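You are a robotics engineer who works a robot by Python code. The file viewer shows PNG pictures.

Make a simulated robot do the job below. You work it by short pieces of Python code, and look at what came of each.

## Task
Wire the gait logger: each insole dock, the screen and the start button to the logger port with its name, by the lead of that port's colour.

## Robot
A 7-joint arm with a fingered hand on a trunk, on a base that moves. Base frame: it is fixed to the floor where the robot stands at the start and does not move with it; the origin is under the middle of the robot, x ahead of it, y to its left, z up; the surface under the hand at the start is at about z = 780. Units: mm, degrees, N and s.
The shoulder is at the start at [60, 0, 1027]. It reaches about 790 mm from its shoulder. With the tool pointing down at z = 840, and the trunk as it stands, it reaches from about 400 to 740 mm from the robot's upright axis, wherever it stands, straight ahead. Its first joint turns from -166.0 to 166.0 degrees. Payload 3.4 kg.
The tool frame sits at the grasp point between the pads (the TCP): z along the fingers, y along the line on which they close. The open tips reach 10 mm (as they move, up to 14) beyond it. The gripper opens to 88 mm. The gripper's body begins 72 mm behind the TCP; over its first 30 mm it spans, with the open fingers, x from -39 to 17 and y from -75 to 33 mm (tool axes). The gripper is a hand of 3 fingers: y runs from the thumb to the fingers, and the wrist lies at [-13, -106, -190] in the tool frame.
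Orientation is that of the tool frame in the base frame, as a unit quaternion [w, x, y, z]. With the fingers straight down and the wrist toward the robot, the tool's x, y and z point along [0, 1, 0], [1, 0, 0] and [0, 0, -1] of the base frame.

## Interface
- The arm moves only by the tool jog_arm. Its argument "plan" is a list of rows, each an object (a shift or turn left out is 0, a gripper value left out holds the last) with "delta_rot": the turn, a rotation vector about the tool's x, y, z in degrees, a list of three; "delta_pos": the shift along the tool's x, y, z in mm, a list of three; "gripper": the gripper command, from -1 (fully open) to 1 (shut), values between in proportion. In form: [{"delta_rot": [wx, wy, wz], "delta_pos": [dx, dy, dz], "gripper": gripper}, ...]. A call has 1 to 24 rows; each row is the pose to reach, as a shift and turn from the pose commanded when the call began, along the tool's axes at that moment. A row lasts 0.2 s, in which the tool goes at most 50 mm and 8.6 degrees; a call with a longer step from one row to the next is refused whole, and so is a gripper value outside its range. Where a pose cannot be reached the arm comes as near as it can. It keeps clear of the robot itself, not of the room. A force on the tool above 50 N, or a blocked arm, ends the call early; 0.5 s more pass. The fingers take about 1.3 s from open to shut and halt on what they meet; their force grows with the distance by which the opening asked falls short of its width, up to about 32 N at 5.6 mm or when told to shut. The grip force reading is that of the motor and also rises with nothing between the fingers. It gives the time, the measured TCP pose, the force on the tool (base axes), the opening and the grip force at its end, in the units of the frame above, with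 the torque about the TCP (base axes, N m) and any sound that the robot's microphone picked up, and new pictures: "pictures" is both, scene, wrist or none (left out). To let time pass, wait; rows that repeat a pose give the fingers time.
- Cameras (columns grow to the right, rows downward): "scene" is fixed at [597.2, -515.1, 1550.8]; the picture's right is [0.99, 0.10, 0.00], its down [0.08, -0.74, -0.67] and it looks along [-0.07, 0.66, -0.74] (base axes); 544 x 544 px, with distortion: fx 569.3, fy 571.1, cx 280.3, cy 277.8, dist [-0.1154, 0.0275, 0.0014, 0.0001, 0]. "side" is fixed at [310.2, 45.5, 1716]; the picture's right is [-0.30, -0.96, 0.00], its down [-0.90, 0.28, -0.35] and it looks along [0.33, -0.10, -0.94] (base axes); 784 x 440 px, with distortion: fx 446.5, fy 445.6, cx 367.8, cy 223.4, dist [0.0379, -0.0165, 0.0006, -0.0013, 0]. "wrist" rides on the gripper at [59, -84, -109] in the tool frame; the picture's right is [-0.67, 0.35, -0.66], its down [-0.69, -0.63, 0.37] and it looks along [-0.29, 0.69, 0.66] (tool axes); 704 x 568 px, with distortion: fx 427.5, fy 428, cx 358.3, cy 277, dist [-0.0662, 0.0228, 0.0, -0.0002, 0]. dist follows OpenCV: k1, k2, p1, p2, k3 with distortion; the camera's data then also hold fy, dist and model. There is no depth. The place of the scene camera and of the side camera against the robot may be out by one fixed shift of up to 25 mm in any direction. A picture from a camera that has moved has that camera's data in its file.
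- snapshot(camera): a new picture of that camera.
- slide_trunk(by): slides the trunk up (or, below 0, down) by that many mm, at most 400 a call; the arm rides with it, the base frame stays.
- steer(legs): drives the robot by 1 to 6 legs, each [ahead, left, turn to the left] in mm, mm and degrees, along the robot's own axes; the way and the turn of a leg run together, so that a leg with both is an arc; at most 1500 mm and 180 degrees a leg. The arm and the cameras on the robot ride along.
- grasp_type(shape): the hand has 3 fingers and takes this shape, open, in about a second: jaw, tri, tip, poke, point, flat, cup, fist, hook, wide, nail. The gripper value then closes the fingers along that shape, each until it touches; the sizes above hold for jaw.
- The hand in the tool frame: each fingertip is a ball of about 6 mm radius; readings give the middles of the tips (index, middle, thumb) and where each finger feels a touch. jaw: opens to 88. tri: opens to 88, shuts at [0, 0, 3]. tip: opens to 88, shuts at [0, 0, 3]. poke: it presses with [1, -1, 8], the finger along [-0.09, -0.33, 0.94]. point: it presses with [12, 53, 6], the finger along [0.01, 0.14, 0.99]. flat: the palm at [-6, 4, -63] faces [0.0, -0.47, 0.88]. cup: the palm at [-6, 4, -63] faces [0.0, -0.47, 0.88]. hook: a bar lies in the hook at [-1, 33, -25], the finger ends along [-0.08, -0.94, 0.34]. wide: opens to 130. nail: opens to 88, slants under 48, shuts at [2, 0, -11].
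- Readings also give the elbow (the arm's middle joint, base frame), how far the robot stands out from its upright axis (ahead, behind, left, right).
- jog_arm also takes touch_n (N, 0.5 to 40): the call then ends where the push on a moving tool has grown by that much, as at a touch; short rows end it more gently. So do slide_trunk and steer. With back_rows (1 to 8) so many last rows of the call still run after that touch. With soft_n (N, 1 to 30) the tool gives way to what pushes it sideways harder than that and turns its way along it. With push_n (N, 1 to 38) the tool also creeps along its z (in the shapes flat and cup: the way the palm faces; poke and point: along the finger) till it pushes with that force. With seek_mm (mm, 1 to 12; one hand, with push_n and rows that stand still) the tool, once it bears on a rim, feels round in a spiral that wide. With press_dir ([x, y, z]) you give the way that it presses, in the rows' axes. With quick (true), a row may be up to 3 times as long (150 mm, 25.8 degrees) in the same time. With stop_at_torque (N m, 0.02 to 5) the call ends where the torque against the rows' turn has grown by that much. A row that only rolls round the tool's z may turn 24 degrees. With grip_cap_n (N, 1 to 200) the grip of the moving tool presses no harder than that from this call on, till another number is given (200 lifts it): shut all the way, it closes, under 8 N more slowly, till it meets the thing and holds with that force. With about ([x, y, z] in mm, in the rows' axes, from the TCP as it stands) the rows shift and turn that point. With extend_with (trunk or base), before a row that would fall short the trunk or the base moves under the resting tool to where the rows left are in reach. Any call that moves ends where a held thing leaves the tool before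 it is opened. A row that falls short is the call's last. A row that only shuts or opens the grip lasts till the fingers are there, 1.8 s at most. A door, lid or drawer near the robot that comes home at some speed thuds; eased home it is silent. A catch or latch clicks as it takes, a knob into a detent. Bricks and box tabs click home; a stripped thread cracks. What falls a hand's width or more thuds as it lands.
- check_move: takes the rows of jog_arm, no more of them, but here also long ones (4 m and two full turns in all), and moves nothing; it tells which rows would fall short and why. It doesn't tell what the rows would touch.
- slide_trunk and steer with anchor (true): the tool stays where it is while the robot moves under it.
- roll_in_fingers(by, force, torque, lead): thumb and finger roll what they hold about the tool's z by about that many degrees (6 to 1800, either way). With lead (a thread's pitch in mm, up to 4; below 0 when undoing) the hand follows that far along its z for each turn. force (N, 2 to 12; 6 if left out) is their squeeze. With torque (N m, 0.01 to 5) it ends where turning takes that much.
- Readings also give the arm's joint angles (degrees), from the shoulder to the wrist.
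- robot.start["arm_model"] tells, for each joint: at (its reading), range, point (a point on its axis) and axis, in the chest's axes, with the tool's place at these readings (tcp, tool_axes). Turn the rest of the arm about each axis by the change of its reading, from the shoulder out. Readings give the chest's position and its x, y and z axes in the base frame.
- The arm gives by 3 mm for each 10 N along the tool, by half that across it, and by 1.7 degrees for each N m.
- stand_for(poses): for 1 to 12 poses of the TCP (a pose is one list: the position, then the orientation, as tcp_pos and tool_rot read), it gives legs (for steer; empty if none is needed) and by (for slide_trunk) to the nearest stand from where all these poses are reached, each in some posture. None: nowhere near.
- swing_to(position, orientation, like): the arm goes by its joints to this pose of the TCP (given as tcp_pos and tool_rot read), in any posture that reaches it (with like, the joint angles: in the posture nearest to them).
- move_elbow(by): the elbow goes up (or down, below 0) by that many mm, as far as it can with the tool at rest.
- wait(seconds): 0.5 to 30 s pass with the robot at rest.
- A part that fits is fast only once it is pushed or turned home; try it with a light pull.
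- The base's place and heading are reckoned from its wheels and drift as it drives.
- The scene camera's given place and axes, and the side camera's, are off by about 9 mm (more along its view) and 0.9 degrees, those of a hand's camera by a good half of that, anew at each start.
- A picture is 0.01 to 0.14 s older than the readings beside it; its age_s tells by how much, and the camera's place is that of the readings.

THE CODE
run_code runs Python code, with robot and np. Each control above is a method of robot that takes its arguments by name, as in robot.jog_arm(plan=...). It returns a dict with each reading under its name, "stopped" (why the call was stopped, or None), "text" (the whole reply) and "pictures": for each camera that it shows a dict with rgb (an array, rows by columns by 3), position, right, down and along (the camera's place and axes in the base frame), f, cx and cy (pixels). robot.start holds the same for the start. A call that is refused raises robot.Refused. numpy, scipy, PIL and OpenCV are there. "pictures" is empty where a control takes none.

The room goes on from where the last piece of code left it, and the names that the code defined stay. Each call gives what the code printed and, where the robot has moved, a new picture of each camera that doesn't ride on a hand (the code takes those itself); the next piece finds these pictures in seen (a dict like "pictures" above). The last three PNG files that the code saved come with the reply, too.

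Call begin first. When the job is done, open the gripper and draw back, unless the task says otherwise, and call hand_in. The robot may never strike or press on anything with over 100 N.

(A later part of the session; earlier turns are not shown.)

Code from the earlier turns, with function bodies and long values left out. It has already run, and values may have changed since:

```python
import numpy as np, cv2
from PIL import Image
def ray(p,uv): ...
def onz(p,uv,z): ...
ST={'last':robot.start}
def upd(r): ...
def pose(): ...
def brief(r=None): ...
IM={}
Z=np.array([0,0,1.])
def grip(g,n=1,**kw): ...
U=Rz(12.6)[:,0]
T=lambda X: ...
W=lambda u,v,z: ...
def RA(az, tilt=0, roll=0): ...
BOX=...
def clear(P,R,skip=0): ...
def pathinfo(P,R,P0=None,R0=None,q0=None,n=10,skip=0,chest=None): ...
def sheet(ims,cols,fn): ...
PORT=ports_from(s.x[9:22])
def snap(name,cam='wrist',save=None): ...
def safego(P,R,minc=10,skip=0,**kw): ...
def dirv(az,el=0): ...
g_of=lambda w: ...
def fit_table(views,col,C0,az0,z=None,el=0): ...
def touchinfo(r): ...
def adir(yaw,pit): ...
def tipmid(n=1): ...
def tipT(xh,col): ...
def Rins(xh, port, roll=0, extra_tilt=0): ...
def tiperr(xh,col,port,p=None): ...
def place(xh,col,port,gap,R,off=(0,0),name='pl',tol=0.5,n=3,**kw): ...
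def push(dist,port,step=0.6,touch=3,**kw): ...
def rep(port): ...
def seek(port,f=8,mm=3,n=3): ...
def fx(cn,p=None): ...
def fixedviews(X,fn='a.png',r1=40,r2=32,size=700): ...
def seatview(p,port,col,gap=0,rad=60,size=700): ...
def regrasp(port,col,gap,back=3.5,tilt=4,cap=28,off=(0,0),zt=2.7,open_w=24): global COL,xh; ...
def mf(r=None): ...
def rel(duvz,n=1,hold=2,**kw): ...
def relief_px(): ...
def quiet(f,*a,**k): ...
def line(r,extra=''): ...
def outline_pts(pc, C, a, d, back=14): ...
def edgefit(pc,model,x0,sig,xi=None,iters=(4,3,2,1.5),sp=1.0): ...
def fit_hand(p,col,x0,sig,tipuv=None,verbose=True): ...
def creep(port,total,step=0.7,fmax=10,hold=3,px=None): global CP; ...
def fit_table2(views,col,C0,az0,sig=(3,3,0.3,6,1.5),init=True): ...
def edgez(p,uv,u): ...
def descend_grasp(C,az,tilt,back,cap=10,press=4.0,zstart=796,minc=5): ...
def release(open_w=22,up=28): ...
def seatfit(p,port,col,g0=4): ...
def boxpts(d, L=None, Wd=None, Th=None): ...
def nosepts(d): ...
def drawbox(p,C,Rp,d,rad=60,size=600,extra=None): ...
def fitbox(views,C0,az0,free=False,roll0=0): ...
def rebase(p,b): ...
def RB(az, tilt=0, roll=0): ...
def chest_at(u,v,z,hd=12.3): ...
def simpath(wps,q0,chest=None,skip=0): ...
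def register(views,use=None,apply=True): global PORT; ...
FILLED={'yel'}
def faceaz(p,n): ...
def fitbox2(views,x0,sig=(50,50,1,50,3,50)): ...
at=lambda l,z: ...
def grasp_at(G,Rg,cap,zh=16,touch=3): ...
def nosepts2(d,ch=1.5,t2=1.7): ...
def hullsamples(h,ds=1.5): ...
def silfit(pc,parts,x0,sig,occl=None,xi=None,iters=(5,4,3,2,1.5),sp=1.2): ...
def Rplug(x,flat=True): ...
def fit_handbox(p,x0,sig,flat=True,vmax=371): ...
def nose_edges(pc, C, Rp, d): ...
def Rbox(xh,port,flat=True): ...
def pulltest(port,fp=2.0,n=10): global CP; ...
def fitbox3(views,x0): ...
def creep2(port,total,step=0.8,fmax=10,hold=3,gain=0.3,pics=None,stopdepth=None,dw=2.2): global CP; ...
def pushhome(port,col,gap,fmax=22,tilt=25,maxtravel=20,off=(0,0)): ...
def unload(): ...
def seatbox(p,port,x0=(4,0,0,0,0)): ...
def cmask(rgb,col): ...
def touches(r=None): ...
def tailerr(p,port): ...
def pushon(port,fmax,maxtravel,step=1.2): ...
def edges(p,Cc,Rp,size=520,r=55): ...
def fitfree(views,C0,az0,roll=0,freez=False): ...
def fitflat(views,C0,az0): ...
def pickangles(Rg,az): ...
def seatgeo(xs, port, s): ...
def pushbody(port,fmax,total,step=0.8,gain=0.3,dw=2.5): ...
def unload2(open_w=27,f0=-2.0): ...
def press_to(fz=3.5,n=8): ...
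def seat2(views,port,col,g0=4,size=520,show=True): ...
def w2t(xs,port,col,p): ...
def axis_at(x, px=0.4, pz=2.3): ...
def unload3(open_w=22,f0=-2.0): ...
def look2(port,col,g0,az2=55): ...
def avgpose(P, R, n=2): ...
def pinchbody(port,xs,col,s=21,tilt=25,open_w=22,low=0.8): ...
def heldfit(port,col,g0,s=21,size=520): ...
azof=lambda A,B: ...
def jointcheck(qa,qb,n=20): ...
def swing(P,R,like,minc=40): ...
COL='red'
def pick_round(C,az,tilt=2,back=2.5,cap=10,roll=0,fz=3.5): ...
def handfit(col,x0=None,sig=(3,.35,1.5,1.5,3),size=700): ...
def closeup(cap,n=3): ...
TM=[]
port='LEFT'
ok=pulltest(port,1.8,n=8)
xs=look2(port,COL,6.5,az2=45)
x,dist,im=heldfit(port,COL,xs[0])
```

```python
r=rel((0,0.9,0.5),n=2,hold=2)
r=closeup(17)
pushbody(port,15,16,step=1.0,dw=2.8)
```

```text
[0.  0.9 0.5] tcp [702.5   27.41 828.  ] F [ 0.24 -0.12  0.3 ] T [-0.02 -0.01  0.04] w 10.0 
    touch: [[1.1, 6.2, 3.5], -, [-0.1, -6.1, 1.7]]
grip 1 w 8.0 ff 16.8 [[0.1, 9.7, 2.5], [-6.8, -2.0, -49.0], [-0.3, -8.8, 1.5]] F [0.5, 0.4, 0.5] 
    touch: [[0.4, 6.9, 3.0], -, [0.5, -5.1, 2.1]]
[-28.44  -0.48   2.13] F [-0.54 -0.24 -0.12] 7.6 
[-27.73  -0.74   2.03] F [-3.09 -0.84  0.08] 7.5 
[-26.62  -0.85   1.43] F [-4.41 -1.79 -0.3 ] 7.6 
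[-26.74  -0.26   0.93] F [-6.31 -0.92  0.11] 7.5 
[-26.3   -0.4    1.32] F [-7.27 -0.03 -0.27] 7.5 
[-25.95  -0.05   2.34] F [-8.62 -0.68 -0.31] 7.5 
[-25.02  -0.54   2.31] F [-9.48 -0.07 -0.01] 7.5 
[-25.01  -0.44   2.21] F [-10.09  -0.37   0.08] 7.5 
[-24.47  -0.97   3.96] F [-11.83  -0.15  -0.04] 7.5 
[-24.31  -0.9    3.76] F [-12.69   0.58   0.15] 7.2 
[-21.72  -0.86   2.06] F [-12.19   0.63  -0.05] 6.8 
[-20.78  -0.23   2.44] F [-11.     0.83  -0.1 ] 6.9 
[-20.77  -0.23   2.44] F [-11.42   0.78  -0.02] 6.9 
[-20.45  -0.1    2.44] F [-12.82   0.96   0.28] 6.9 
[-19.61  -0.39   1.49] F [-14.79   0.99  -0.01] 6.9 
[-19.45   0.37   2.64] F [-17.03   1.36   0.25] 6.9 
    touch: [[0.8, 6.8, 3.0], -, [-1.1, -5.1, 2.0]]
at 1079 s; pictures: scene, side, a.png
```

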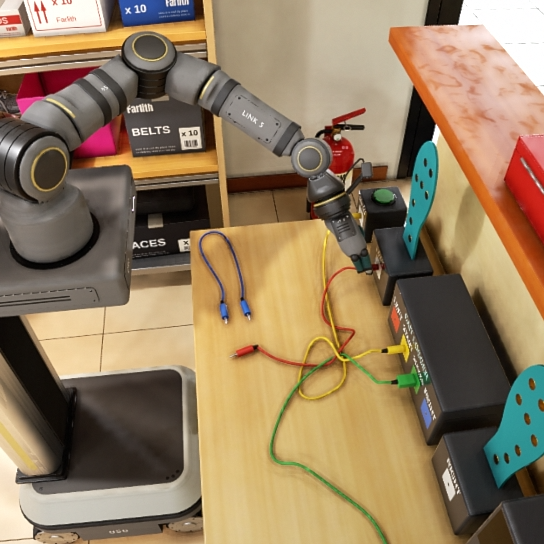

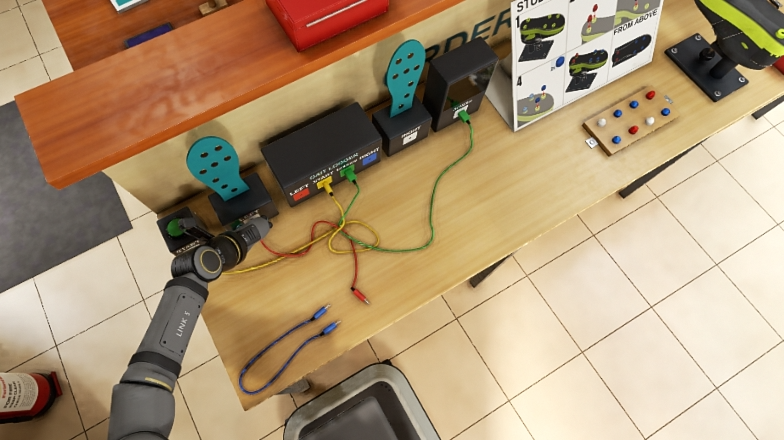

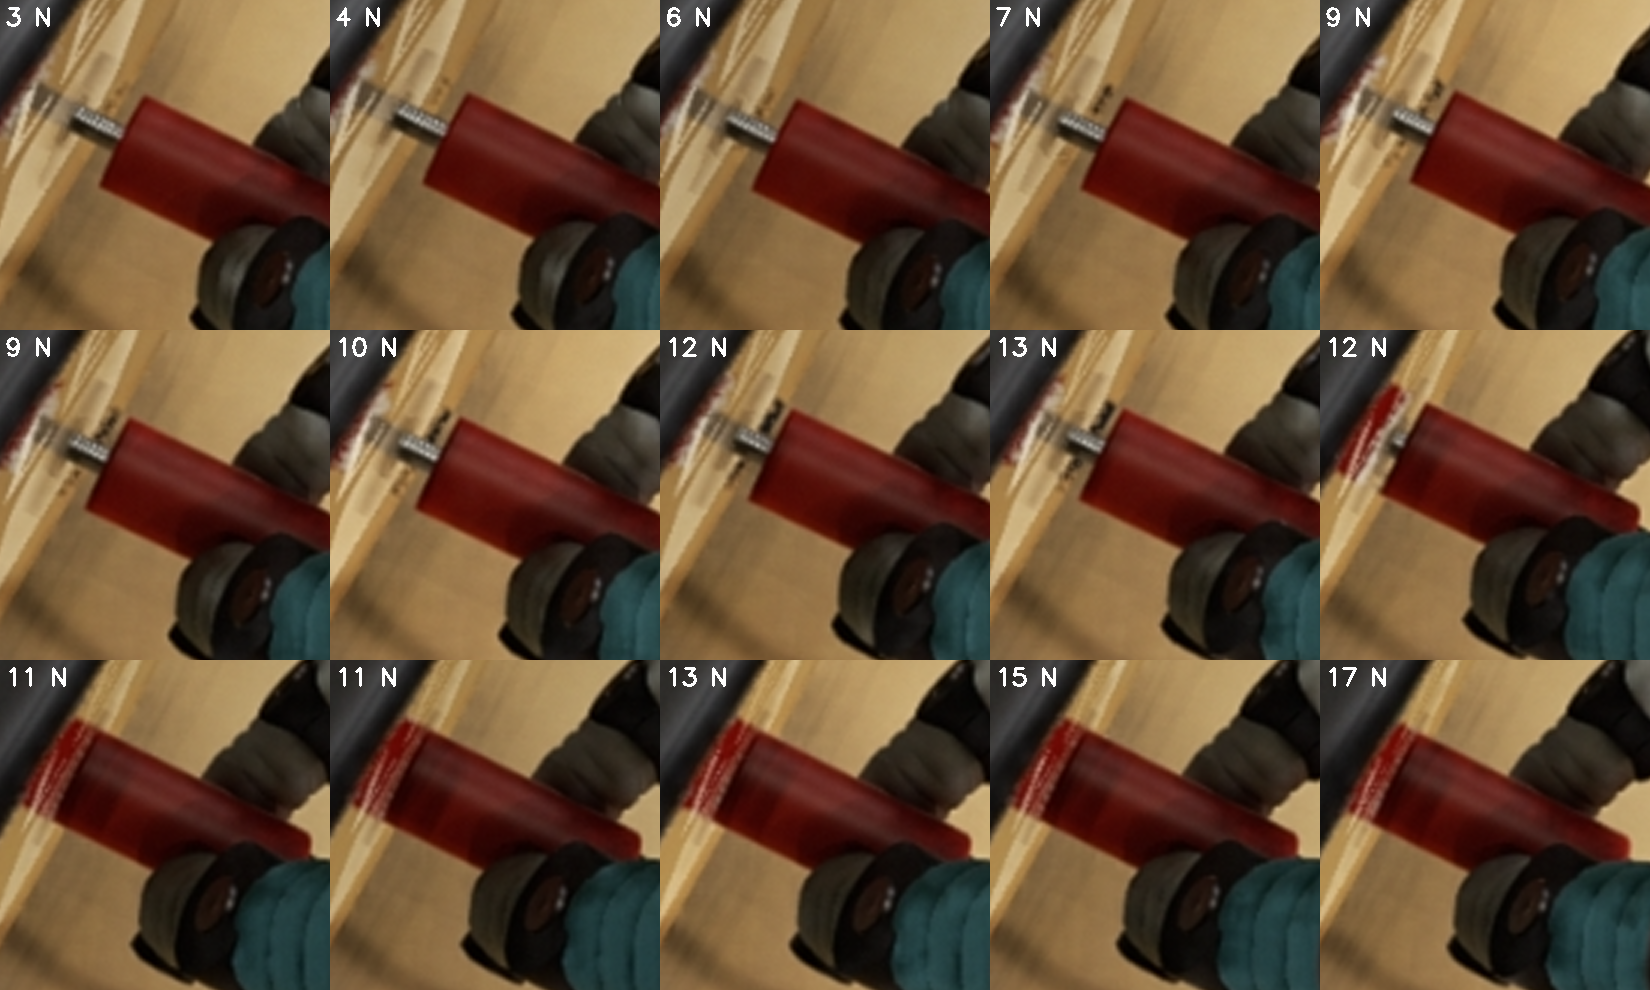

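```python
unload3();rel((-6,0,28),n=4,hold=0)
xs=look2(port,COL,0.5,az2=45);FILLED.add('LEFT')
safego(W(620,-40,900),RA(45,35),verbose=False);pi1=snap('i1',save='b.png')
upd(robot.grasp_type(shape='jaw'));grip(g_of(26),n=2,grip_cap_n=10)
safego(W(640,-110,910),RA(55,40),verbose=False);pi2=snap('i2',save='c.png');brief()
register([pi1,pi2],use=['red'],apply=False);
```

```text
F [-0.97  0.33  0.23]
grip 0.5 w 20.1 ff 0.0 [[-0.1, 15.8, 4.2], [-6.9, -4.0, -40.2], [0.5, -18.0, 2.9]] F [-0.1, -0.2, -0.1] 
[-6  0 28] tcp [702.38  27.34 854.4 ] F [0.09 0.39 0.5 ] T [0.01 0.01 0.  ] w 20.1 
LEFT gap 0.5 mouth [0.36 0.05] yaw -0.8 pitch -1.3 cost 1.3
grip 0.41 w 25.5 ff 0.1 [[5.3, 19.1, 4.0], [-8.8, 19.7, 2.3], [0.2, -20.2, 3.3]] F [0.6, -0.2, 0.1] 
t 1095.8 tcp [648.9, 33.5, 910.0] F [-0.5, 0.1, -0.4] T [0.01, -0.02, -0.01] w 25.3 ff 0.0 q [52.2, 32.9, 15.6, 113.1, -81.1, -27.7, 96.9]  
shift [-1.57  0.51 -0.03] turn -0.91 obs ['red', 'red'] res [ 0.1  0.  -0.1 -0. ]
at 1096 s; pictures: scene, side, a.png, b.png, c.png
```

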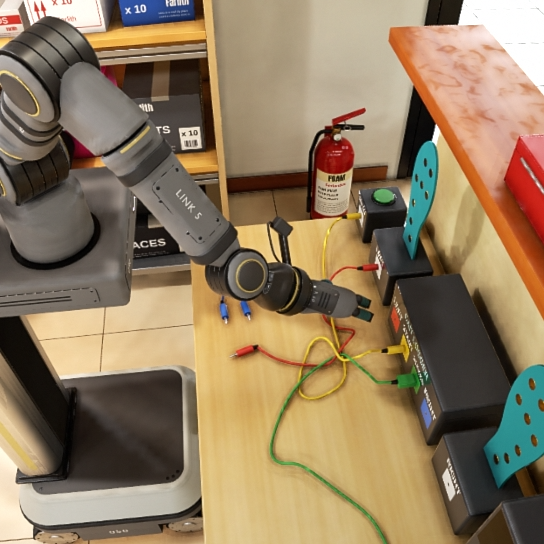

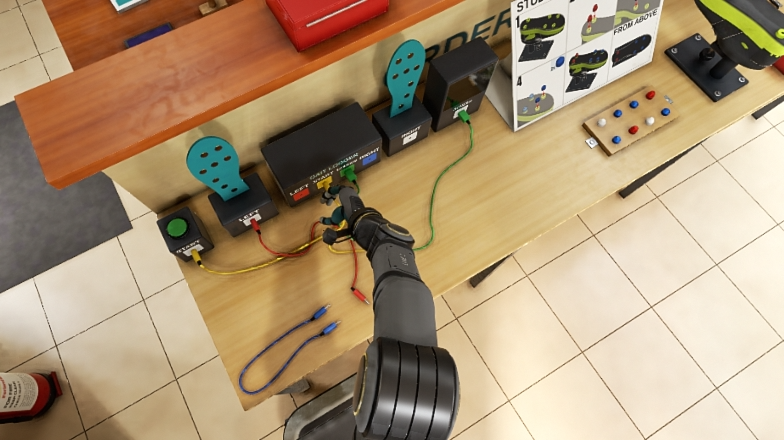

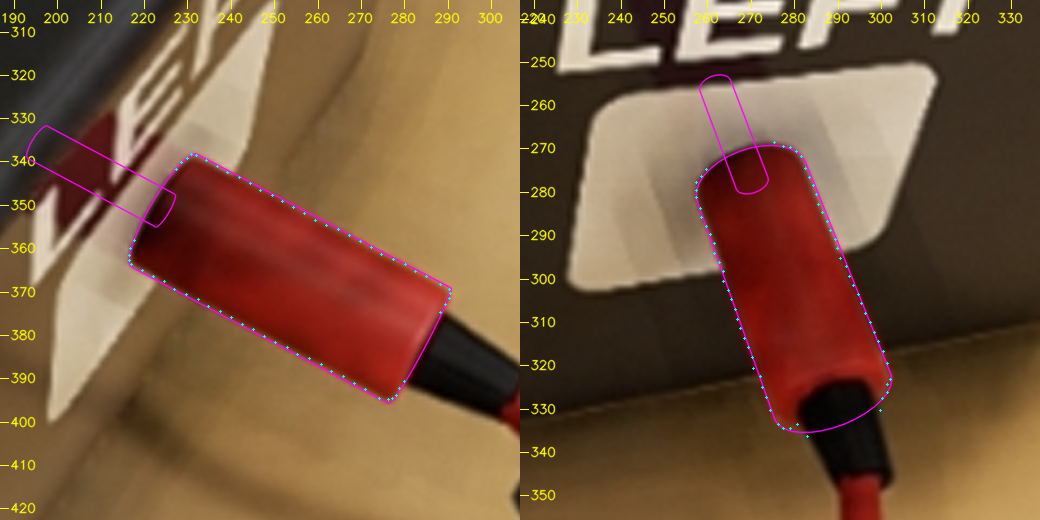

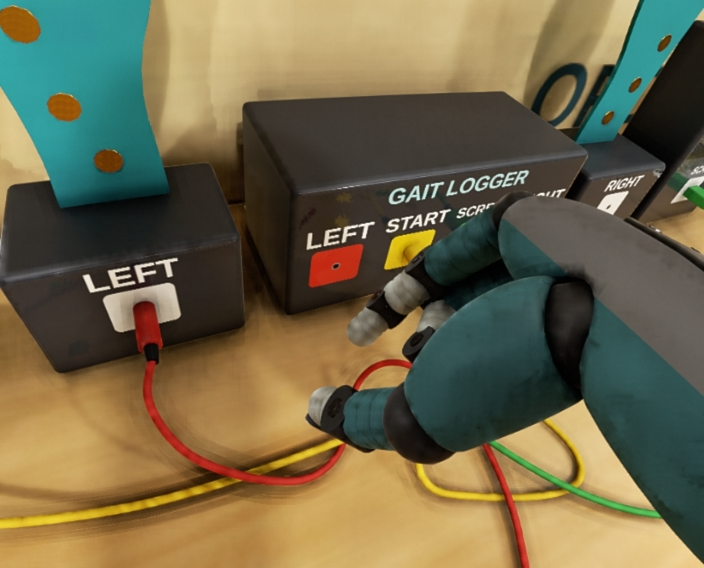

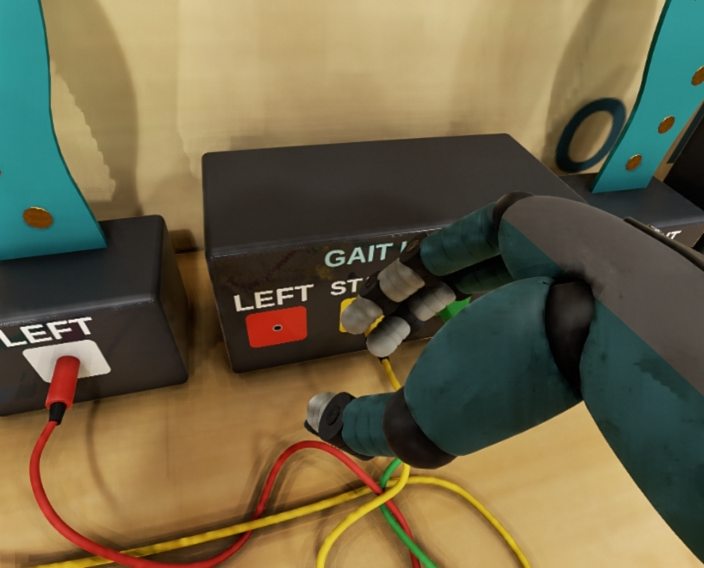

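```python
def onu(p,uv,u):
    d=ray(p,np.array(uv,float));o=np.array(p['position'])
    if isinstance(d,tuple): d=d[1]
    return o+d*((u-o@U)/(d@U))
for u in(765,770,775,780):
    print(u,T(onu(pi1,(168,194),u)),T(onu(pi2,(106,247),u)))
for uv in[(157,160),(143,100),(143,60),(150,5)]: print(T(onu(pi1,uv,772)))
for uv in[(80,200),(55,140),(49,80),(44,5)]: print(T(onu(pi2,uv,772)))
P=W(708,-90.5,830)
for t,ro in((3,10),(3,15),(3,20),(3,25),(25,0),(25,10)):
    R=RA(0.6,t,ro);print(t,ro,'cam',T(P+R@np.array([64,-88,-114])),'brk',T(P+R@np.array([30,-100,-160])),'kn',T(P+R@np.array([8,32,-27])),clear(P,R,skip=9))
```

```text
765 [765.     3.21 874.76] [765.    -3.68 876.01]
770 [770.     3.05 871.21] [770.    -1.83 872.21]
775 [775.     2.89 867.67] [775.     0.02 868.4 ]
780 [780.     2.74 864.12] [780.     1.86 864.6 ]
[772.     5.31 892.08]
[772.     6.47 924.89]
[772.     3.31 943.3 ]
[772.    -3.2  965.63]
[772.     1.68 902.64]
[772.     1.31 935.7 ]
[772.    -6.13 962.48]
[772.   -14.74 990.34]
3 10 cam [765.25 -23.58 960.69] brk [ 728.85  -19.82 1006.26] kn [ 714.96 -126.7   851.41] (np.float64(-12.2), 'Lins', 13)
3 15 cam [765.37 -35.23 965.98] brk [ 729.01  -35.45 1011.73] kn [ 714.97 -128.43  848.17] (np.float64(-5.8), 'Lins', 13)
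3 20 cam [765.5  -47.29 970.22] brk [ 729.18  -51.49 1015.82] kn [ 714.99 -129.86  844.79] (np.float64(-4.9), 'counter', 12)
3 25 cam [765.63 -59.67 973.4 ] brk [ 729.35  -67.83 1018.5 ] kn [ 715.   -131.    841.29] (np.float64(-5.9), 'counter', 12)
25 0 cam [716.9   -2.4  960.37] brk [666.53   9.07 987.69] kn [ 704.18 -122.54  857.85] (np.float64(36.1), 'Lins', 13)
25 10 cam [717.15 -26.38 973.67] brk [ 666.83  -19.83 1002.66] kn [ 704.22 -126.89  851.87] (np.float64(35.9), 'Lins', 13)
at 1096 s; pictures: none, as the robot has not moved
```

```python
BOX[:]=[b_ for b_ in BOX if b_[0]!='Lins']+[('Lins',(778,790),(-7,70),(866,968)),('Lins2',(778,790),(-25,85),(968,1090))]
for t,ro in((5,12),(6,15),(7,16),(8,18)):
    R=RA(0.6,t,ro);P=W(711,-90.5,830);print(t,ro,clear(P,R,skip=9),clear(P,R,skip=13))
a=fx('scene');r1=onz(a,np.array([244.5,351.]),786)
simpath([pose(),(W(570,-90,900),RA(120,15)),(W(510,-85,855),RA(190,5))],ST['last']['joint angles'])
safego(W(570,-90,900),RA(120,15),verbose=False)
safego(np.r_[r1[:2],850]-dirv(202)*30,RA(190,5),verbose=False);p1=snap('v1',save='b.png')
safego(np.r_[r1[:2],825]-dirv(202)*22,RA(202,3),verbose=False);p2=snap('v2');brief()
C,az,ims=fit_table2([p1,p2],'red',r1,202);sheet([cv2.resize(i,(600,600)) for i in ims],2,'a.png');print(T(C),az)
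```

```text
5 12 (np.float64(-2.4), 'Lins2', 13) (np.float64(-2.4), 'Lins2', 13)
6 15 (np.float64(2.3), 'Lins2', 13) (np.float64(2.3), 'Lins2', 13)
7 16 (np.float64(5.6), 'Lins2', 13) (np.float64(5.6), 'Lins2', 13)
8 18 (np.float64(10.5), 'Lins2', 13) (np.float64(10.5), 'Lins2', 13)
start [ 52.14  33.    15.65 112.92 -81.08 -27.68  96.99] 0.0
[570. -90. 900.] [  45.66   35.11    7.09   99.34 -134.79  -54.76   85.1 ] 0.0 (np.float64(75.3), 'logger', 3) elbow z 1272
[510. -85. 855.] [  42.56   45.87   10.24   89.26 -164.    -75.6    39.85] 0.0 (np.float64(64.2), 'table', 1) elbow z 1235
t 1102.8 tcp [511.0, 23.9, 826.3] F [-0.1, -0.1, 0.1] T [0.05, 0.0, -0.03] w 25.3 ff 0.0 q [22.8, 50.7, -14.6, 87.7, -151.6, -79.4, 18.9]  
   [479.31 -96.76 786.11] [197.73  -0.1 ] n 70 med 0.25
   [480.36 -95.64 786.05] [197.57  -0.06] n 70 med 0.26
[479.84 -96.2  786.08] 197.64615243405396
at 1103 s; pictures: scene, side, b.png, a.png
```

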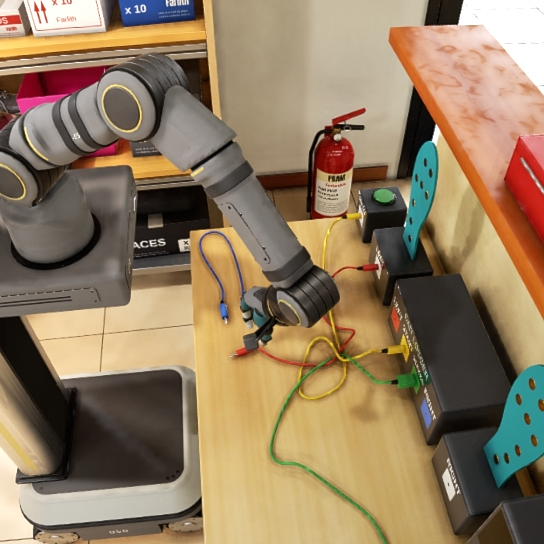

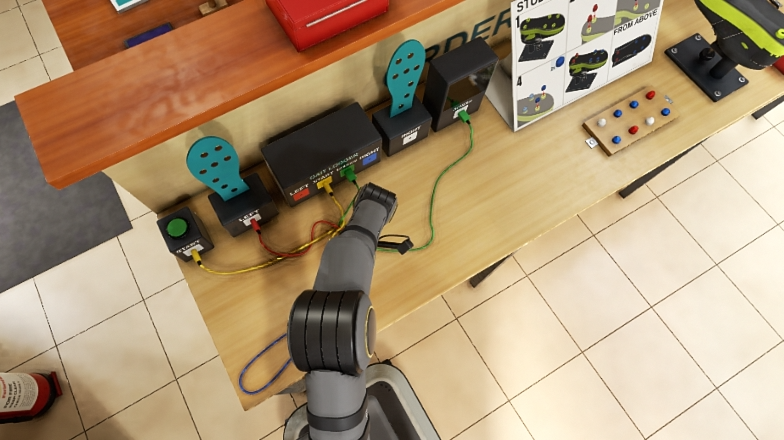

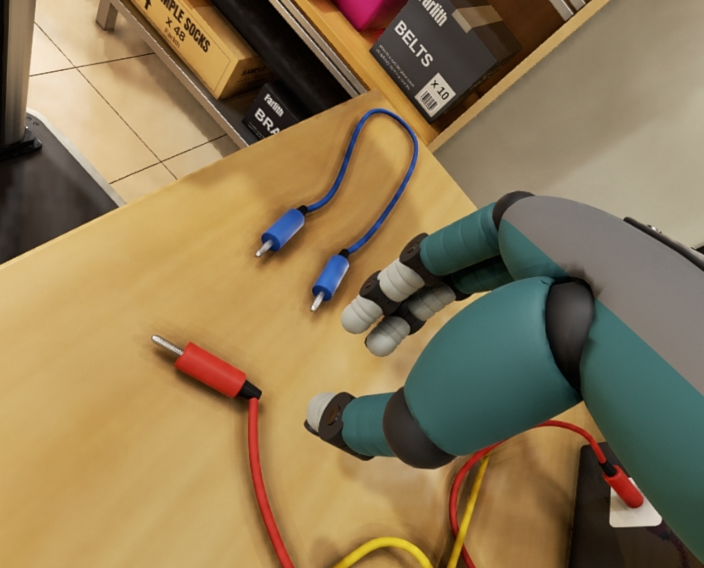

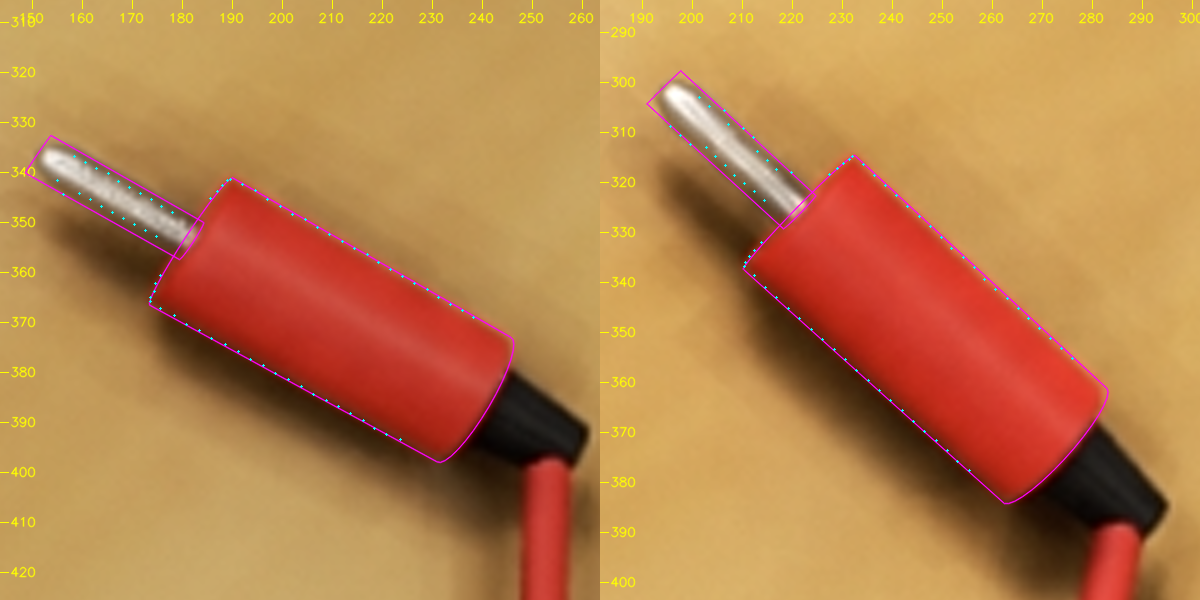

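```python
def pick2(C,az,col,tilt=2,back=3.0):
    global TM
    r=pick_round(C,az,tilt=tilt,back=back,roll=0,fz=2.0,cap=5)
    TM=[];x,im0=handfit(col)
    press_to(6.0,n=8)
    r=closeup(9);x,im1=handfit(col)
    if r['finger_force']<6: raise RuntimeError('no grip')
    rel((0,0,8),n=4,hold=1);rel((0,0,22),n=4,hold=1)
    x,im=handfit(col);sheet([cv2.resize(i,(550,550)) for i in(im0,im1,im)],3,'a.png');return x
xh=pick2(C,az,COL,tilt=3)
```

```text
clear (np.float64(27.1), 'table', 4)
xy err [-0.41 -0.13  0.  ]
z 790.0 True
z 790.1 F [0.25 0.07 3.25]
    touch: [-, [-13.0, 17.1, 10.0], [3.2, -23.0, 10.5]]
grip 1 w 7.2 ff 0.2 [[5.1, 8.0, 3.5], [-9.3, 9.5, 2.4], [0.0, -13.1, 2.9]] F [0.1, -1.2, 4.6] 
grip 1 w 4.4 ff 4.9 [[5.6, 6.6, 3.8], [-9.3, 9.3, 3.5], [0.6, -13.3, 3.3]] F [-1.1, -1.8, 2.8] 
    touch: [[5.4, 3.0, 3.9], [-11.2, 5.7, 6.1], [1.4, -8.4, 3.6]]
centre [ 2.04 -2.86  4.71] yaw,pitch [-0.83  6.22] tip [29.63 -3.26  7.72] n 50 med 0.44
w 4.4 [[5.4, 3.0, 3.9], [-11.2, 5.7, 6.1], [1.4, -8.4, 3.6]]
z 790.5 F [-0.45  0.28  6.32]
    touch: [[4.7, 3.1, 3.9], [-10.7, 6.1, 7.0], [0.5, -10.6, 5.4]]
grip 1 w 5.1 ff 8.5 [[6.5, 5.8, 3.5], [-9.7, 7.5, 2.9], [0.6, -13.3, 3.3]] F [0.2, -0.3, 6.6] 
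    touch: [[4.6, 3.1, 2.4], [-10.9, 4.6, 3.8], [1.1, -11.5, 7.0]]
centre [ 1.89 -3.11  4.5 ] yaw,pitch [-0.26  6.9 ] tip [29.44 -3.24  7.84] n 50 med 0.47
w 5.1 [[4.6, 3.1, 2.4], [-10.9, 4.6, 3.8], [1.1, -11.5, 7.0]]
[0 0 8] tcp [482.85 -94.81 796.1 ] F [1.26 0.13 0.1 ] T [-0.04  0.02 -0.01] w 3.2 
    touch: [[4.9, 3.4, 3.6], [-9.6, 3.6, 3.7], [1.2, -9.1, 4.4]]
[ 0  0 22] tcp [482.52 -94.43 817.9 ] F [-0.03 -0.61 -0.1 ] T [-0.   -0.01  0.04] w 3.7 
    touch: [[4.5, 2.9, 3.5], [-9.1, 4.2, 4.5], [0.9, -8.5, 4.4]]
centre [ 2.24 -2.81  5.13] yaw,pitch [-0.08  6.09] tip [29.84 -2.85  8.07] n 50 med 0.47
w 3.7 [[4.5, 2.9, 3.5], [-9.1, 4.2, 4.5], [0.9, -8.5, 4.4]]
at 1118 s; pictures: scene, side, a.png
```

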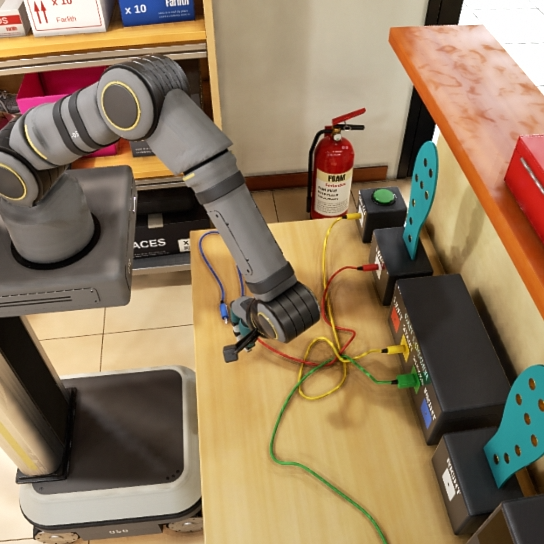

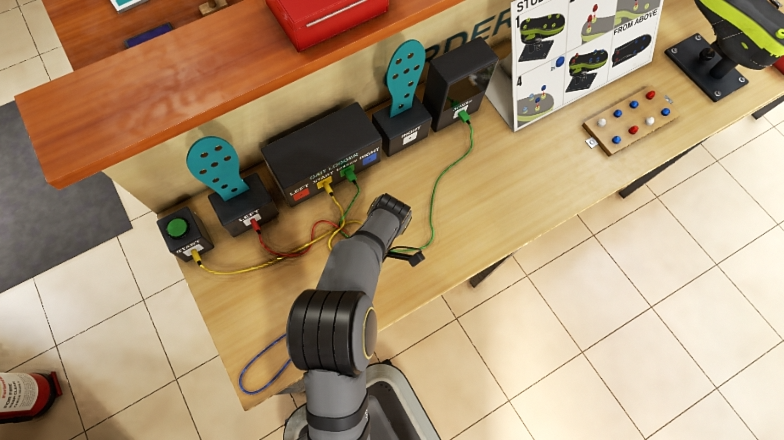

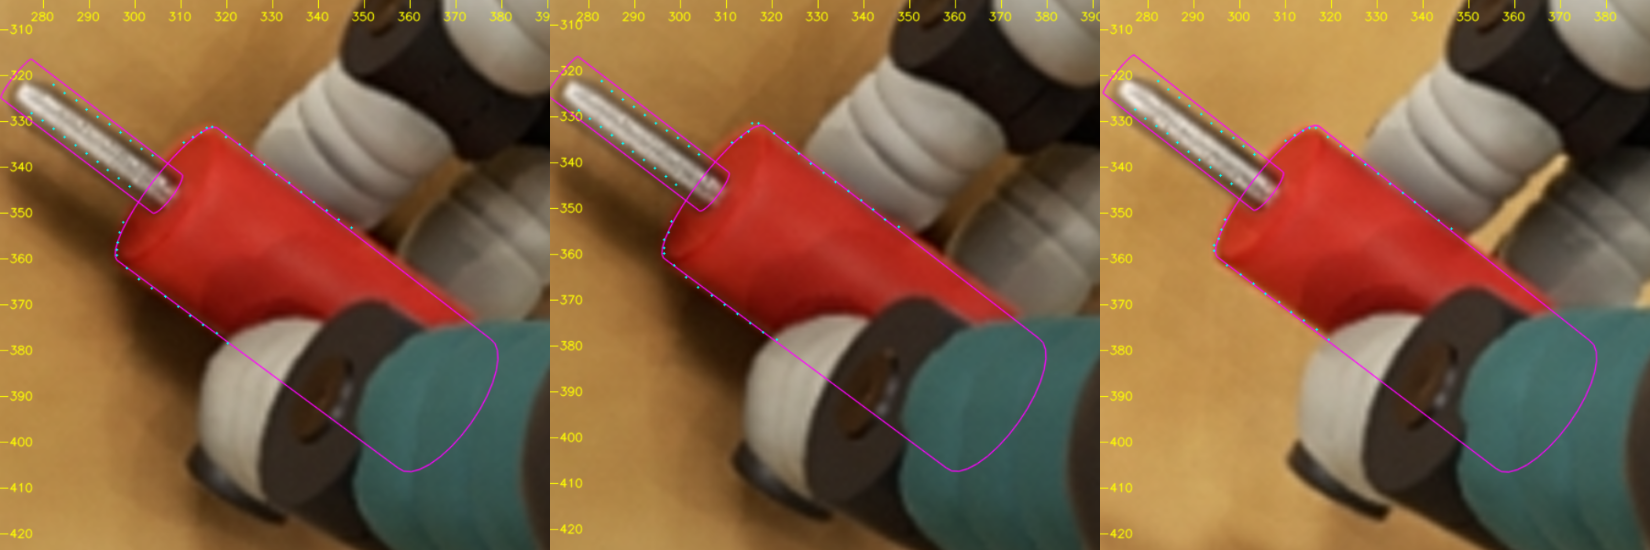

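```python
port='red';grip(1,grip_cap_n=7)
wps=[(W(515,-70,855),RA(160,6)),(W(565,-50,872),RA(110,6)),(W(610,-65,868),RA(55,6,8)),(W(640,-88,850),RA(10,6,16))]
R=Rins(xh,port,18,1.0)
simpath([pose()]+wps+[(PORT[port]-U*40-R@tipT(xh,COL),R),(PORT[port]+U*9-R@tipT(xh,COL),R)],ST['last']['joint angles'],skip=9)
for P,R_ in wps:
    r=safego(P,R_,verbose=False,step=14,rstep=6);print(T(np.array(r['tcp_pos'])),mf(r),r['gripper_width'],r['joint angles'])
    if touches(r)[2] is None: raise RuntimeError('lost')
p=place(xh,COL,port,40,R,n=1,step=10,rstep=4);brief()
xs=[];ims=[]
for i in range(2):
    x,im=handfit(COL,xh,(3,.2,1.5,1.0,3),550);xs.append(x);ims.append(im)
    if i<1: quiet(rel,(5,0,0),n=2,hold=1)
sheet(ims,2,'a.png');Image.fromarray(IM['h']['rgb']).save('b.png')
```

```text
grip 1 w 3.1 ff 7.0 [[4.3, 6.8, 4.4], [-8.9, 8.7, 3.0], [0.4, -12.3, 2.7]] F [1.6, -0.2, -0.3] 
start [  21.95   50.53  -19.21   92.04 -147.34  -77.95   16.07] 0.0
[515. -70. 855.] [  20.47   40.8   -21.44  101.73 -129.9   -70.69   41.72] 0.0 (np.float64(107.7), 'table', 9) elbow z 1254
[565. -50. 872.] [  13.8    27.94  -21.33  119.29 -102.57  -42.4    66.29] 0.0 (np.float64(142.0), 'table', 9) elbow z 1293
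[610. -65. 868.] [ -15.97   33.53  -40.03  115.92 -113.23  -16.45  141.92] 0.0 (np.float64(125.1), 'logger', 9) elbow z 1280
[640. -88. 850.] [-30.14  57.09 -60.98 111.66 -89.98 -30.44 172.  ] 47.6 (np.float64(79.1), 'Lins2', 13) elbow z 1205
[661.11 -94.75 828.43] [ -7.88  45.28 -30.38 109.6  -90.    -4.43 172.  ] 59.5 (np.float64(54.6), 'Lins2', 13) elbow z 1240
[710.11 -94.75 828.43] [ 25.03  57.21  16.91  70.41 -41.95  49.46 102.44] 65.6 (np.float64(11.3), 'counter', 12) elbow z 1191
[515.18 -71.2  854.7 ] [-0.04 -0.2   0.1 ] 3.5 [20.2, 41.0, -22.2, 101.6, -129.4, -71.2, 41.3]
[564.97 -50.15 873.  ] [ 0.32 -0.38 -0.4 ] 4.0 [12.6, 28.2, -22.8, 119.2, -102.4, -43.2, 66.4]
[610.06 -64.33 867.6 ] [-0.04  0.73  0.1 ] 4.3 [-15.6, 33.5, -39.5, 115.9, -114.2, -16.1, 142.9]
REFUSED [-30.08  57.15 -60.98 111.59 -89.98 -30.5  172.  ] 47.6 (np.float64(56.2), 'table', 1)
Traceback (most recent call last):
  File "code165", line 6, in <module>
    r=safego(P,R_,verbose=False,step=14,rstep=6);print(T(np.array(r['tcp_pos'])),mf(r),r['gripper_width'],r['joint angles'])
  File "code19", line 4, in safego
    if c[0]<minc or e>3: print('REFUSED',q,e,c);raise RuntimeError('path')
                                                ^^^^^^^^^^^^^^^^^^^^^^^^^^
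RuntimeError: path
at 1125 s; pictures: scene, side
```

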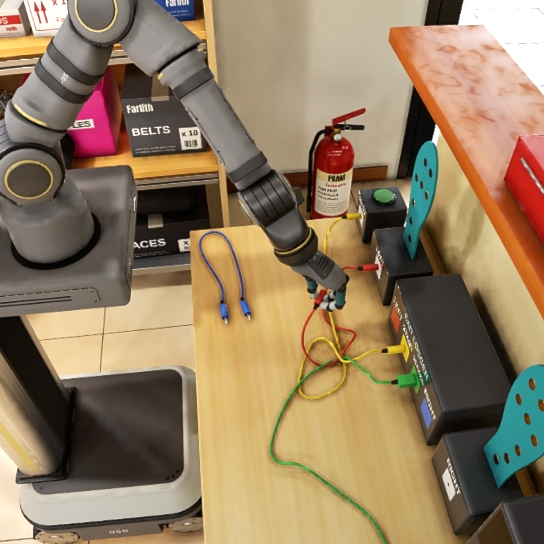

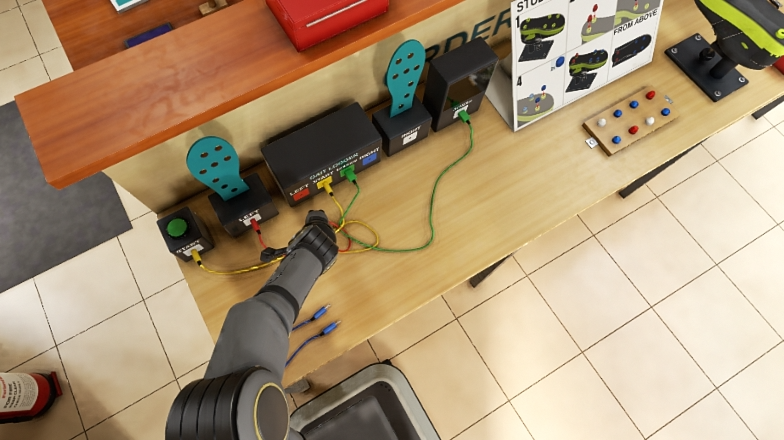

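```python
q0=ST['last']['joint angles'];fin=[(W(625,-82,850),RA(5,6,0)),(W(645,-88,845),RA(0,6,18)),(PORT[port]-U*40-R@tipT(xh,COL),R),(PORT[port]+U*9-R@tipT(xh,COL),R)]
for mid in ([(W(575,-50,862),RA(80,6,-8)),(W(585,-60,855),RA(45,6,-10))],
            [(W(590,-55,862),RA(60,6,-12)),(W(600,-70,855),RA(30,6,-10))],
            [(W(560,-40,850),RA(85,10,-5)),(W(570,-50,850),RA(45,12,-8))]):
    print('---');simpath([pose()]+mid+fin,q0,skip=9)
```

```text
---
start [ -16.29   33.72  -40.12  115.75 -114.77  -16.29  143.81] 0.0
[575. -50. 862.] [-14.88  31.45 -43.8  133.24 -51.62 -39.11  54.02] 0.0 (np.float64(129.0), 'logger', 9) elbow z 1287
[585. -60. 855.] [-39.87  41.06 -53.32 133.25  -3.11 -18.94  55.41] 0.0 (np.float64(135.4), 'table', 9) elbow z 1261
[625. -82. 850.] [-36.8   55.8  -55.51 104.81  14.55  26.68  75.48] 0.0 (np.float64(92.1), 'Lins2', 13) elbow z 1208
[645. -88. 845.] [-15.69  50.79 -42.11  92.67  22.67  37.69  64.03] 0.0 (np.float64(65.9), 'Lins2', 13) elbow z 1223
[661.11 -94.75 828.43] [-12.69  54.95 -40.13  87.85  24.15  36.84  63.88] 0.0 (np.float64(54.6), 'Lins2', 13) elbow z 1206
[710.11 -94.75 828.43] [ -8.91  63.46 -39.81  70.3   24.27  45.42  68.01] 0.0 (np.float64(11.3), 'counter', 12) elbow z 1171
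---
start [ -16.29   33.72  -40.12  115.75 -114.77  -16.29  143.81] 0.0
[590. -55. 862.] [-42.11  47.35 -61.21 135.07 -27.9  -35.66  70.77] 0.1 (np.float64(128.4), 'logger', 9) elbow z 1242
[600. -70. 855.] [-47.3   51.75 -59.01 125.17 -11.07  -3.5   83.85] 0.0 (np.float64(135.4), 'table', 9) elbow z 1225
[625. -82. 850.] [-31.77  50.64 -48.41 104.81  -2.01  26.07  88.06] 0.0 (np.float64(92.1), 'Lins2', 13) elbow z 1225
[645. -88. 845.] [ -8.58  46.74 -31.99  92.67   8.87  36.13  73.22] 0.0 (np.float64(65.9), 'Lins2', 13) elbow z 1235
[661.11 -94.75 828.43] [ -6.07  51.2  -30.35  87.85  10.16  35.2   72.88] 0.0 (np.float64(54.6), 'Lins2', 13) elbow z 1218
[710.11 -94.75 828.43] [ -3.21  59.99 -29.41  70.3   10.91  43.85  75.05] 0.0 (np.float64(11.3), 'counter', 12) elbow z 1182
---
start [ -16.29   33.72  -40.12  115.75 -114.77  -16.29  143.81] 0.0
[560. -40. 850.] [ -4.25  30.86 -36.05 132.26 -62.71 -41.6   56.47] 0.0 (np.float64(129.5), 'logger', 9) elbow z 1287
[570. -50. 850.] [-29.93  33.77 -44.92 137.88  -3.02 -25.5   50.61] 0.0 (np.float64(129.0), 'table', 9) elbow z 1281
[625. -82. 850.] [-38.09  57.43 -57.44 104.81  19.29  27.17  71.93] 0.0 (np.float64(92.1), 'Lins2', 13) elbow z 1203
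[645. -88. 845.] [-17.63  52.23 -45.01  92.67  26.75  38.44  61.4 ] 0.0 (np.float64(65.9), 'Lins2', 13) elbow z 1218
[661.11 -94.75 828.43] [-14.52  56.28 -42.96  87.86  28.27  37.6   61.32] 0.0 (np.float64(54.6), 'Lins2', 13) elbow z 1202
[710.11 -94.75 828.43] [-10.45  64.67 -42.82  70.3   28.16  46.11  66.05] 0.0 (np.float64(11.3), 'counter', 12) elbow z 1167
at 1125 s; pictures: none, as the robot has not moved
```

```python
for P,R_ in [(W(575,-50,862),RA(80,6,-8)),(W(585,-60,855),RA(45,6,-10)),(W(625,-82,850),RA(5,6,0)),(W(645,-88,845),RA(0,6,18))]:
    r=safego(P,R_,verbose=False,step=14,rstep=6);print(T(np.array(r['tcp_pos'])),mf(r),r['gripper_width'],r['joint angles'])
    if touches(r)[2] is None: raise RuntimeError('lost')
print(pathinfo(PORT[port]-U*40-R@tipT(xh,COL),R))
p=place(xh,COL,port,40,R,n=1,step=10,rstep=4);brief()
xs=[];ims=[]
for i in range(2):
    x,im=handfit(COL,xh,(3,.2,1.5,1.0,3),550);xs.append(x);ims.append(im)
    if i<1: quiet(rel,(5,0,0),n=2,hold=1)
sheet(ims,2,'a.png');Image.fromarray(IM['h']['rgb']).save('b.png')
```

```text
[574.71 -50.59 862.2 ] [0.09 0.39 0.1 ] 4.4 [-3.3, 27.3, -32.2, 133.4, -50.0, -35.0, 47.2]
[585.26 -59.3  854.3 ] [-0.05  0.22 -0.5 ] 4.4 [-31.7, 35.8, -45.2, 133.1, 10.2, -19.5, 36.8]
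[624.87 -82.4  849.2 ] [-0.11  0.43 -0.3 ] 3.0 [-41.9, 63.5, -63.6, 104.9, 34.3, 29.6, 60.8]
[645.86 -88.01 846.  ] [ 0.13  0.59 -0.8 ] 3.6 [-22.4, 57.1, -53.5, 92.5, 39.4, 41.8, 53.1]
(array([-19.83,  61.08, -51.51,  88.13,  40.86,  40.58,  53.9 ]), np.float64(0.0), (np.float64(34.1), 'table', 1))
  tip off (u,v,z) [-0.59 -1.    0.67] rot off 0.1
t 1133.6 tcp [665.7, 49.5, 829.2] F [-0.2, 0.6, -1.5] T [-0.03, 0.01, 0.01] w 3.6 ff 6.9 q [-19.4, 61.1, -51.4, 87.8, 40.7, 40.8, 53.8]  
centre [ 1.71 -2.69  6.51] yaw,pitch [-0.26  8.31] tip [29.17 -2.81 10.52] n 47 med 0.47
w 3.6 [[4.9, 2.8, 4.7], [-9.2, 4.2, 5.1], [0.0, -7.8, 4.1]]
centre [ 1.31 -2.48  7.55] yaw,pitch [0.33 0.91] tip [29.06 -2.31  7.99] n 42 med 0.45
w 3.6 [[5.3, 3.0, 5.0], [-9.0, 4.0, 5.6], [0.5, -7.3, 3.3]]
at 1134 s; pictures: scene, side, a.png, b.png
```

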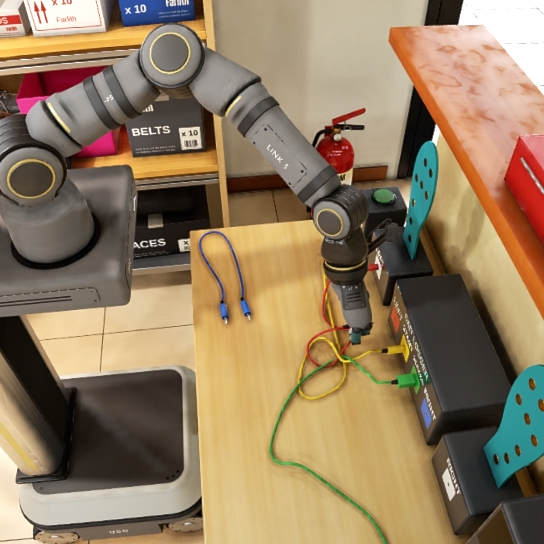

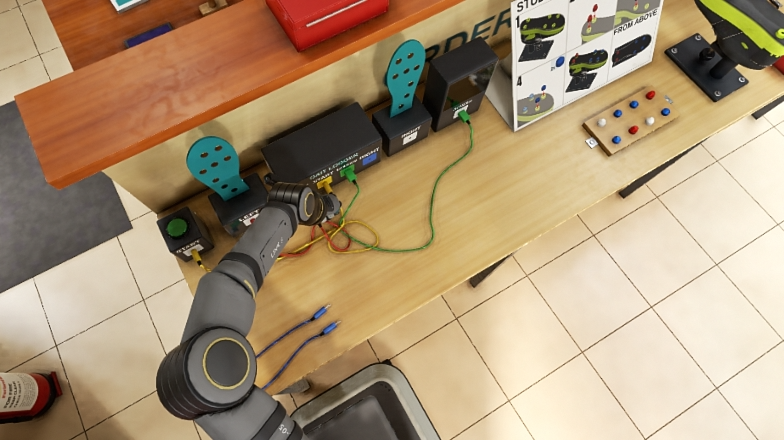

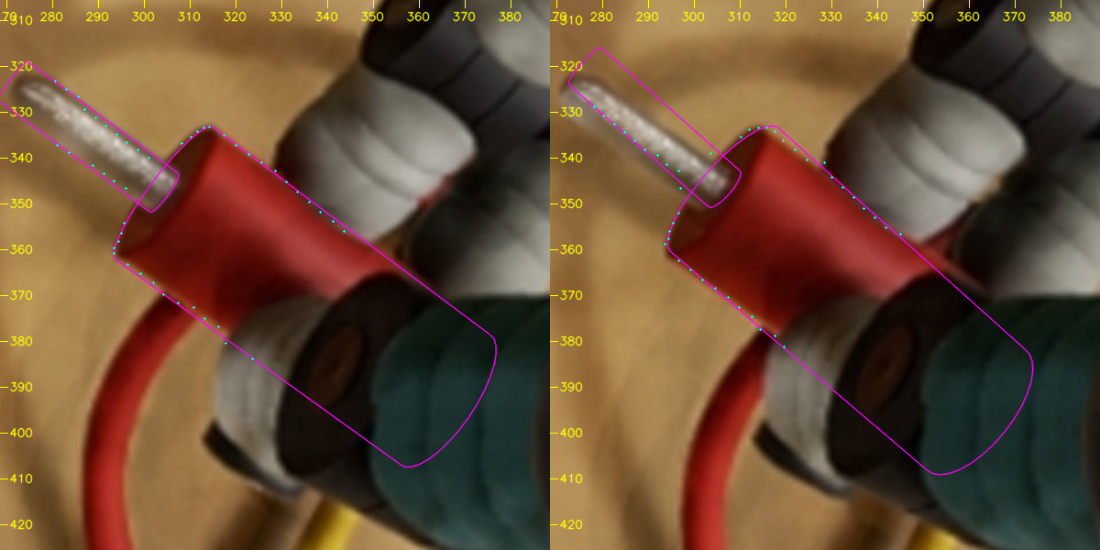

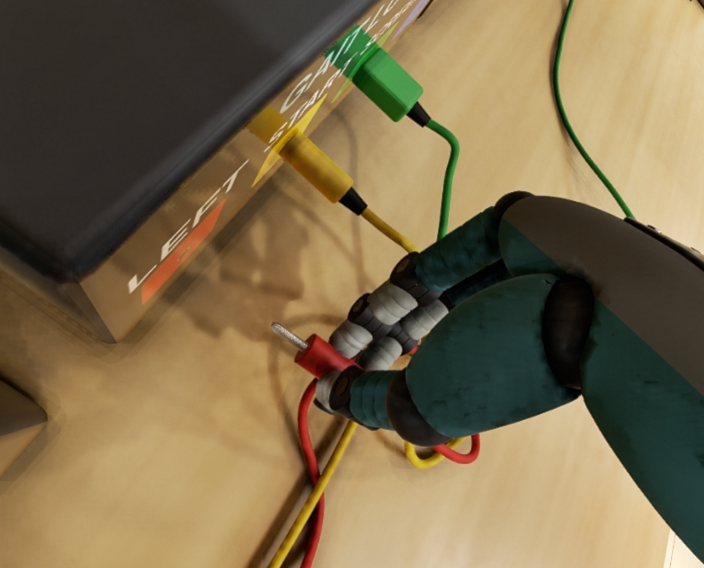

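```python
xh=xs[0];Rp=RA(2,3,0)
print(clear(W(678,-76,790),Rp,skip=3))
safego(W(676,-78,822),Rp,verbose=False,step=8,rstep=5);safego(W(678,-76,798),Rp,verbose=False,step=8,skip=3)
p=snap('w',save='b.png')
r=upd(robot.jog_arm(plan=[dict(delta_pos=(Rp.T@(-Z*0.7*i)).tolist()) for i in range(1,16)],touch_n=2.0));print(r['tcp_pos'][2],bool(r['stopped']))
grip(1,grip_cap_n=4);x,im0=handfit(COL,xh,(3,.3,1.5,1.0,4),550)
press_to(6.0,n=9)
r=closeup(8);x,im1=handfit(COL,[2,0,4.8,0,4],(3,.3,1.5,1.0,4),550)
rel((0,0,8),n=4,hold=1);rel((-5,-5,22),n=4,hold=1)
xh,im=handfit(COL,x,(3,.3,1.5,1.0,4),550);sheet([im0,im1,im],3,'a.png')
```

```text
(np.float64(24.2), 'Ldock', 13)
793.9 True
grip 1 w 4.8 ff 5.1 [[5.3, 7.1, 3.0], [-9.0, 9.1, 3.2], [0.2, -10.9, 3.5]] F [-1.1, -0.7, 1.3] 
centre [ 1.18 -1.98  7.77] yaw,pitch [-0.28  8.62] tip [28.62 -2.12 11.92] n 48 med 0.34
w 4.8 [[5.1, 3.8, 4.8], [-10.2, 4.0, 4.8], [0.0, -7.8, 5.2]]
z 792.2 F [-0.18 -0.92  6.33]
    touch: [[5.0, 2.8, 5.9], [-10.3, 4.7, 4.9], [0.0, -7.0, 5.1]]
grip 1 w 3.3 ff 5.1 [[6.4, 6.1, 3.8], [-9.0, 9.1, 3.2], [0.2, -10.9, 3.5]] F [0.7, -0.5, 6.7] 
grip 1 w 1.8 ff 5.2 [[6.4, 6.1, 3.8], [-10.6, 9.3, 4.2], [-1.0, -11.3, 2.9]] F [0.7, -0.8, 6.2] 
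grip 1 w 1.8 ff 5.2 [[4.4, 6.0, 3.9], [-10.6, 9.3, 4.2], [-1.0, -11.3, 2.9]] F [0.8, -0.2, 5.6] 
grip 1 w 1.7 ff 5.2 [[4.4, 6.0, 3.9], [-10.6, 9.3, 4.2], [-0.8, -10.4, 3.4]] F [0.3, -0.2, 3.5] 
    touch: [[5.9, 3.5, 5.8], [-10.0, 5.5, 5.0], [0.7, -6.6, 4.8]]
centre [ 4.   -1.74  3.28] yaw,pitch [-0.33 14.95] tip [30.8  -1.9  10.44] n 20 med 0.60
w 1.7 [[5.9, 3.5, 5.8], [-10.0, 5.5, 5.0], [0.7, -6.6, 4.8]]
[0 0 8] tcp [677.14 -76.86 802.1 ] F [0.13 0.59 0.2 ] T [0.02 0.03 0.01] w 0.0 stopped in row 5: the held thing left the tool; the commanded pose is now the measured one
[-5 -5 22] tcp [673.19 -80.8  822.8 ] F [ 0.03 -0.31 -0.4 ] T [-0.01 -0.01  0.  ] w 0.0 
centre [ 2.26 -1.41  4.4 ] yaw,pitch [-0.18 12.94] tip [29.31 -1.5  10.61] n 5 med 0.18
w 0.0 [None, None, None]
at 1151 s; pictures: scene, side, b.png, a.png
```

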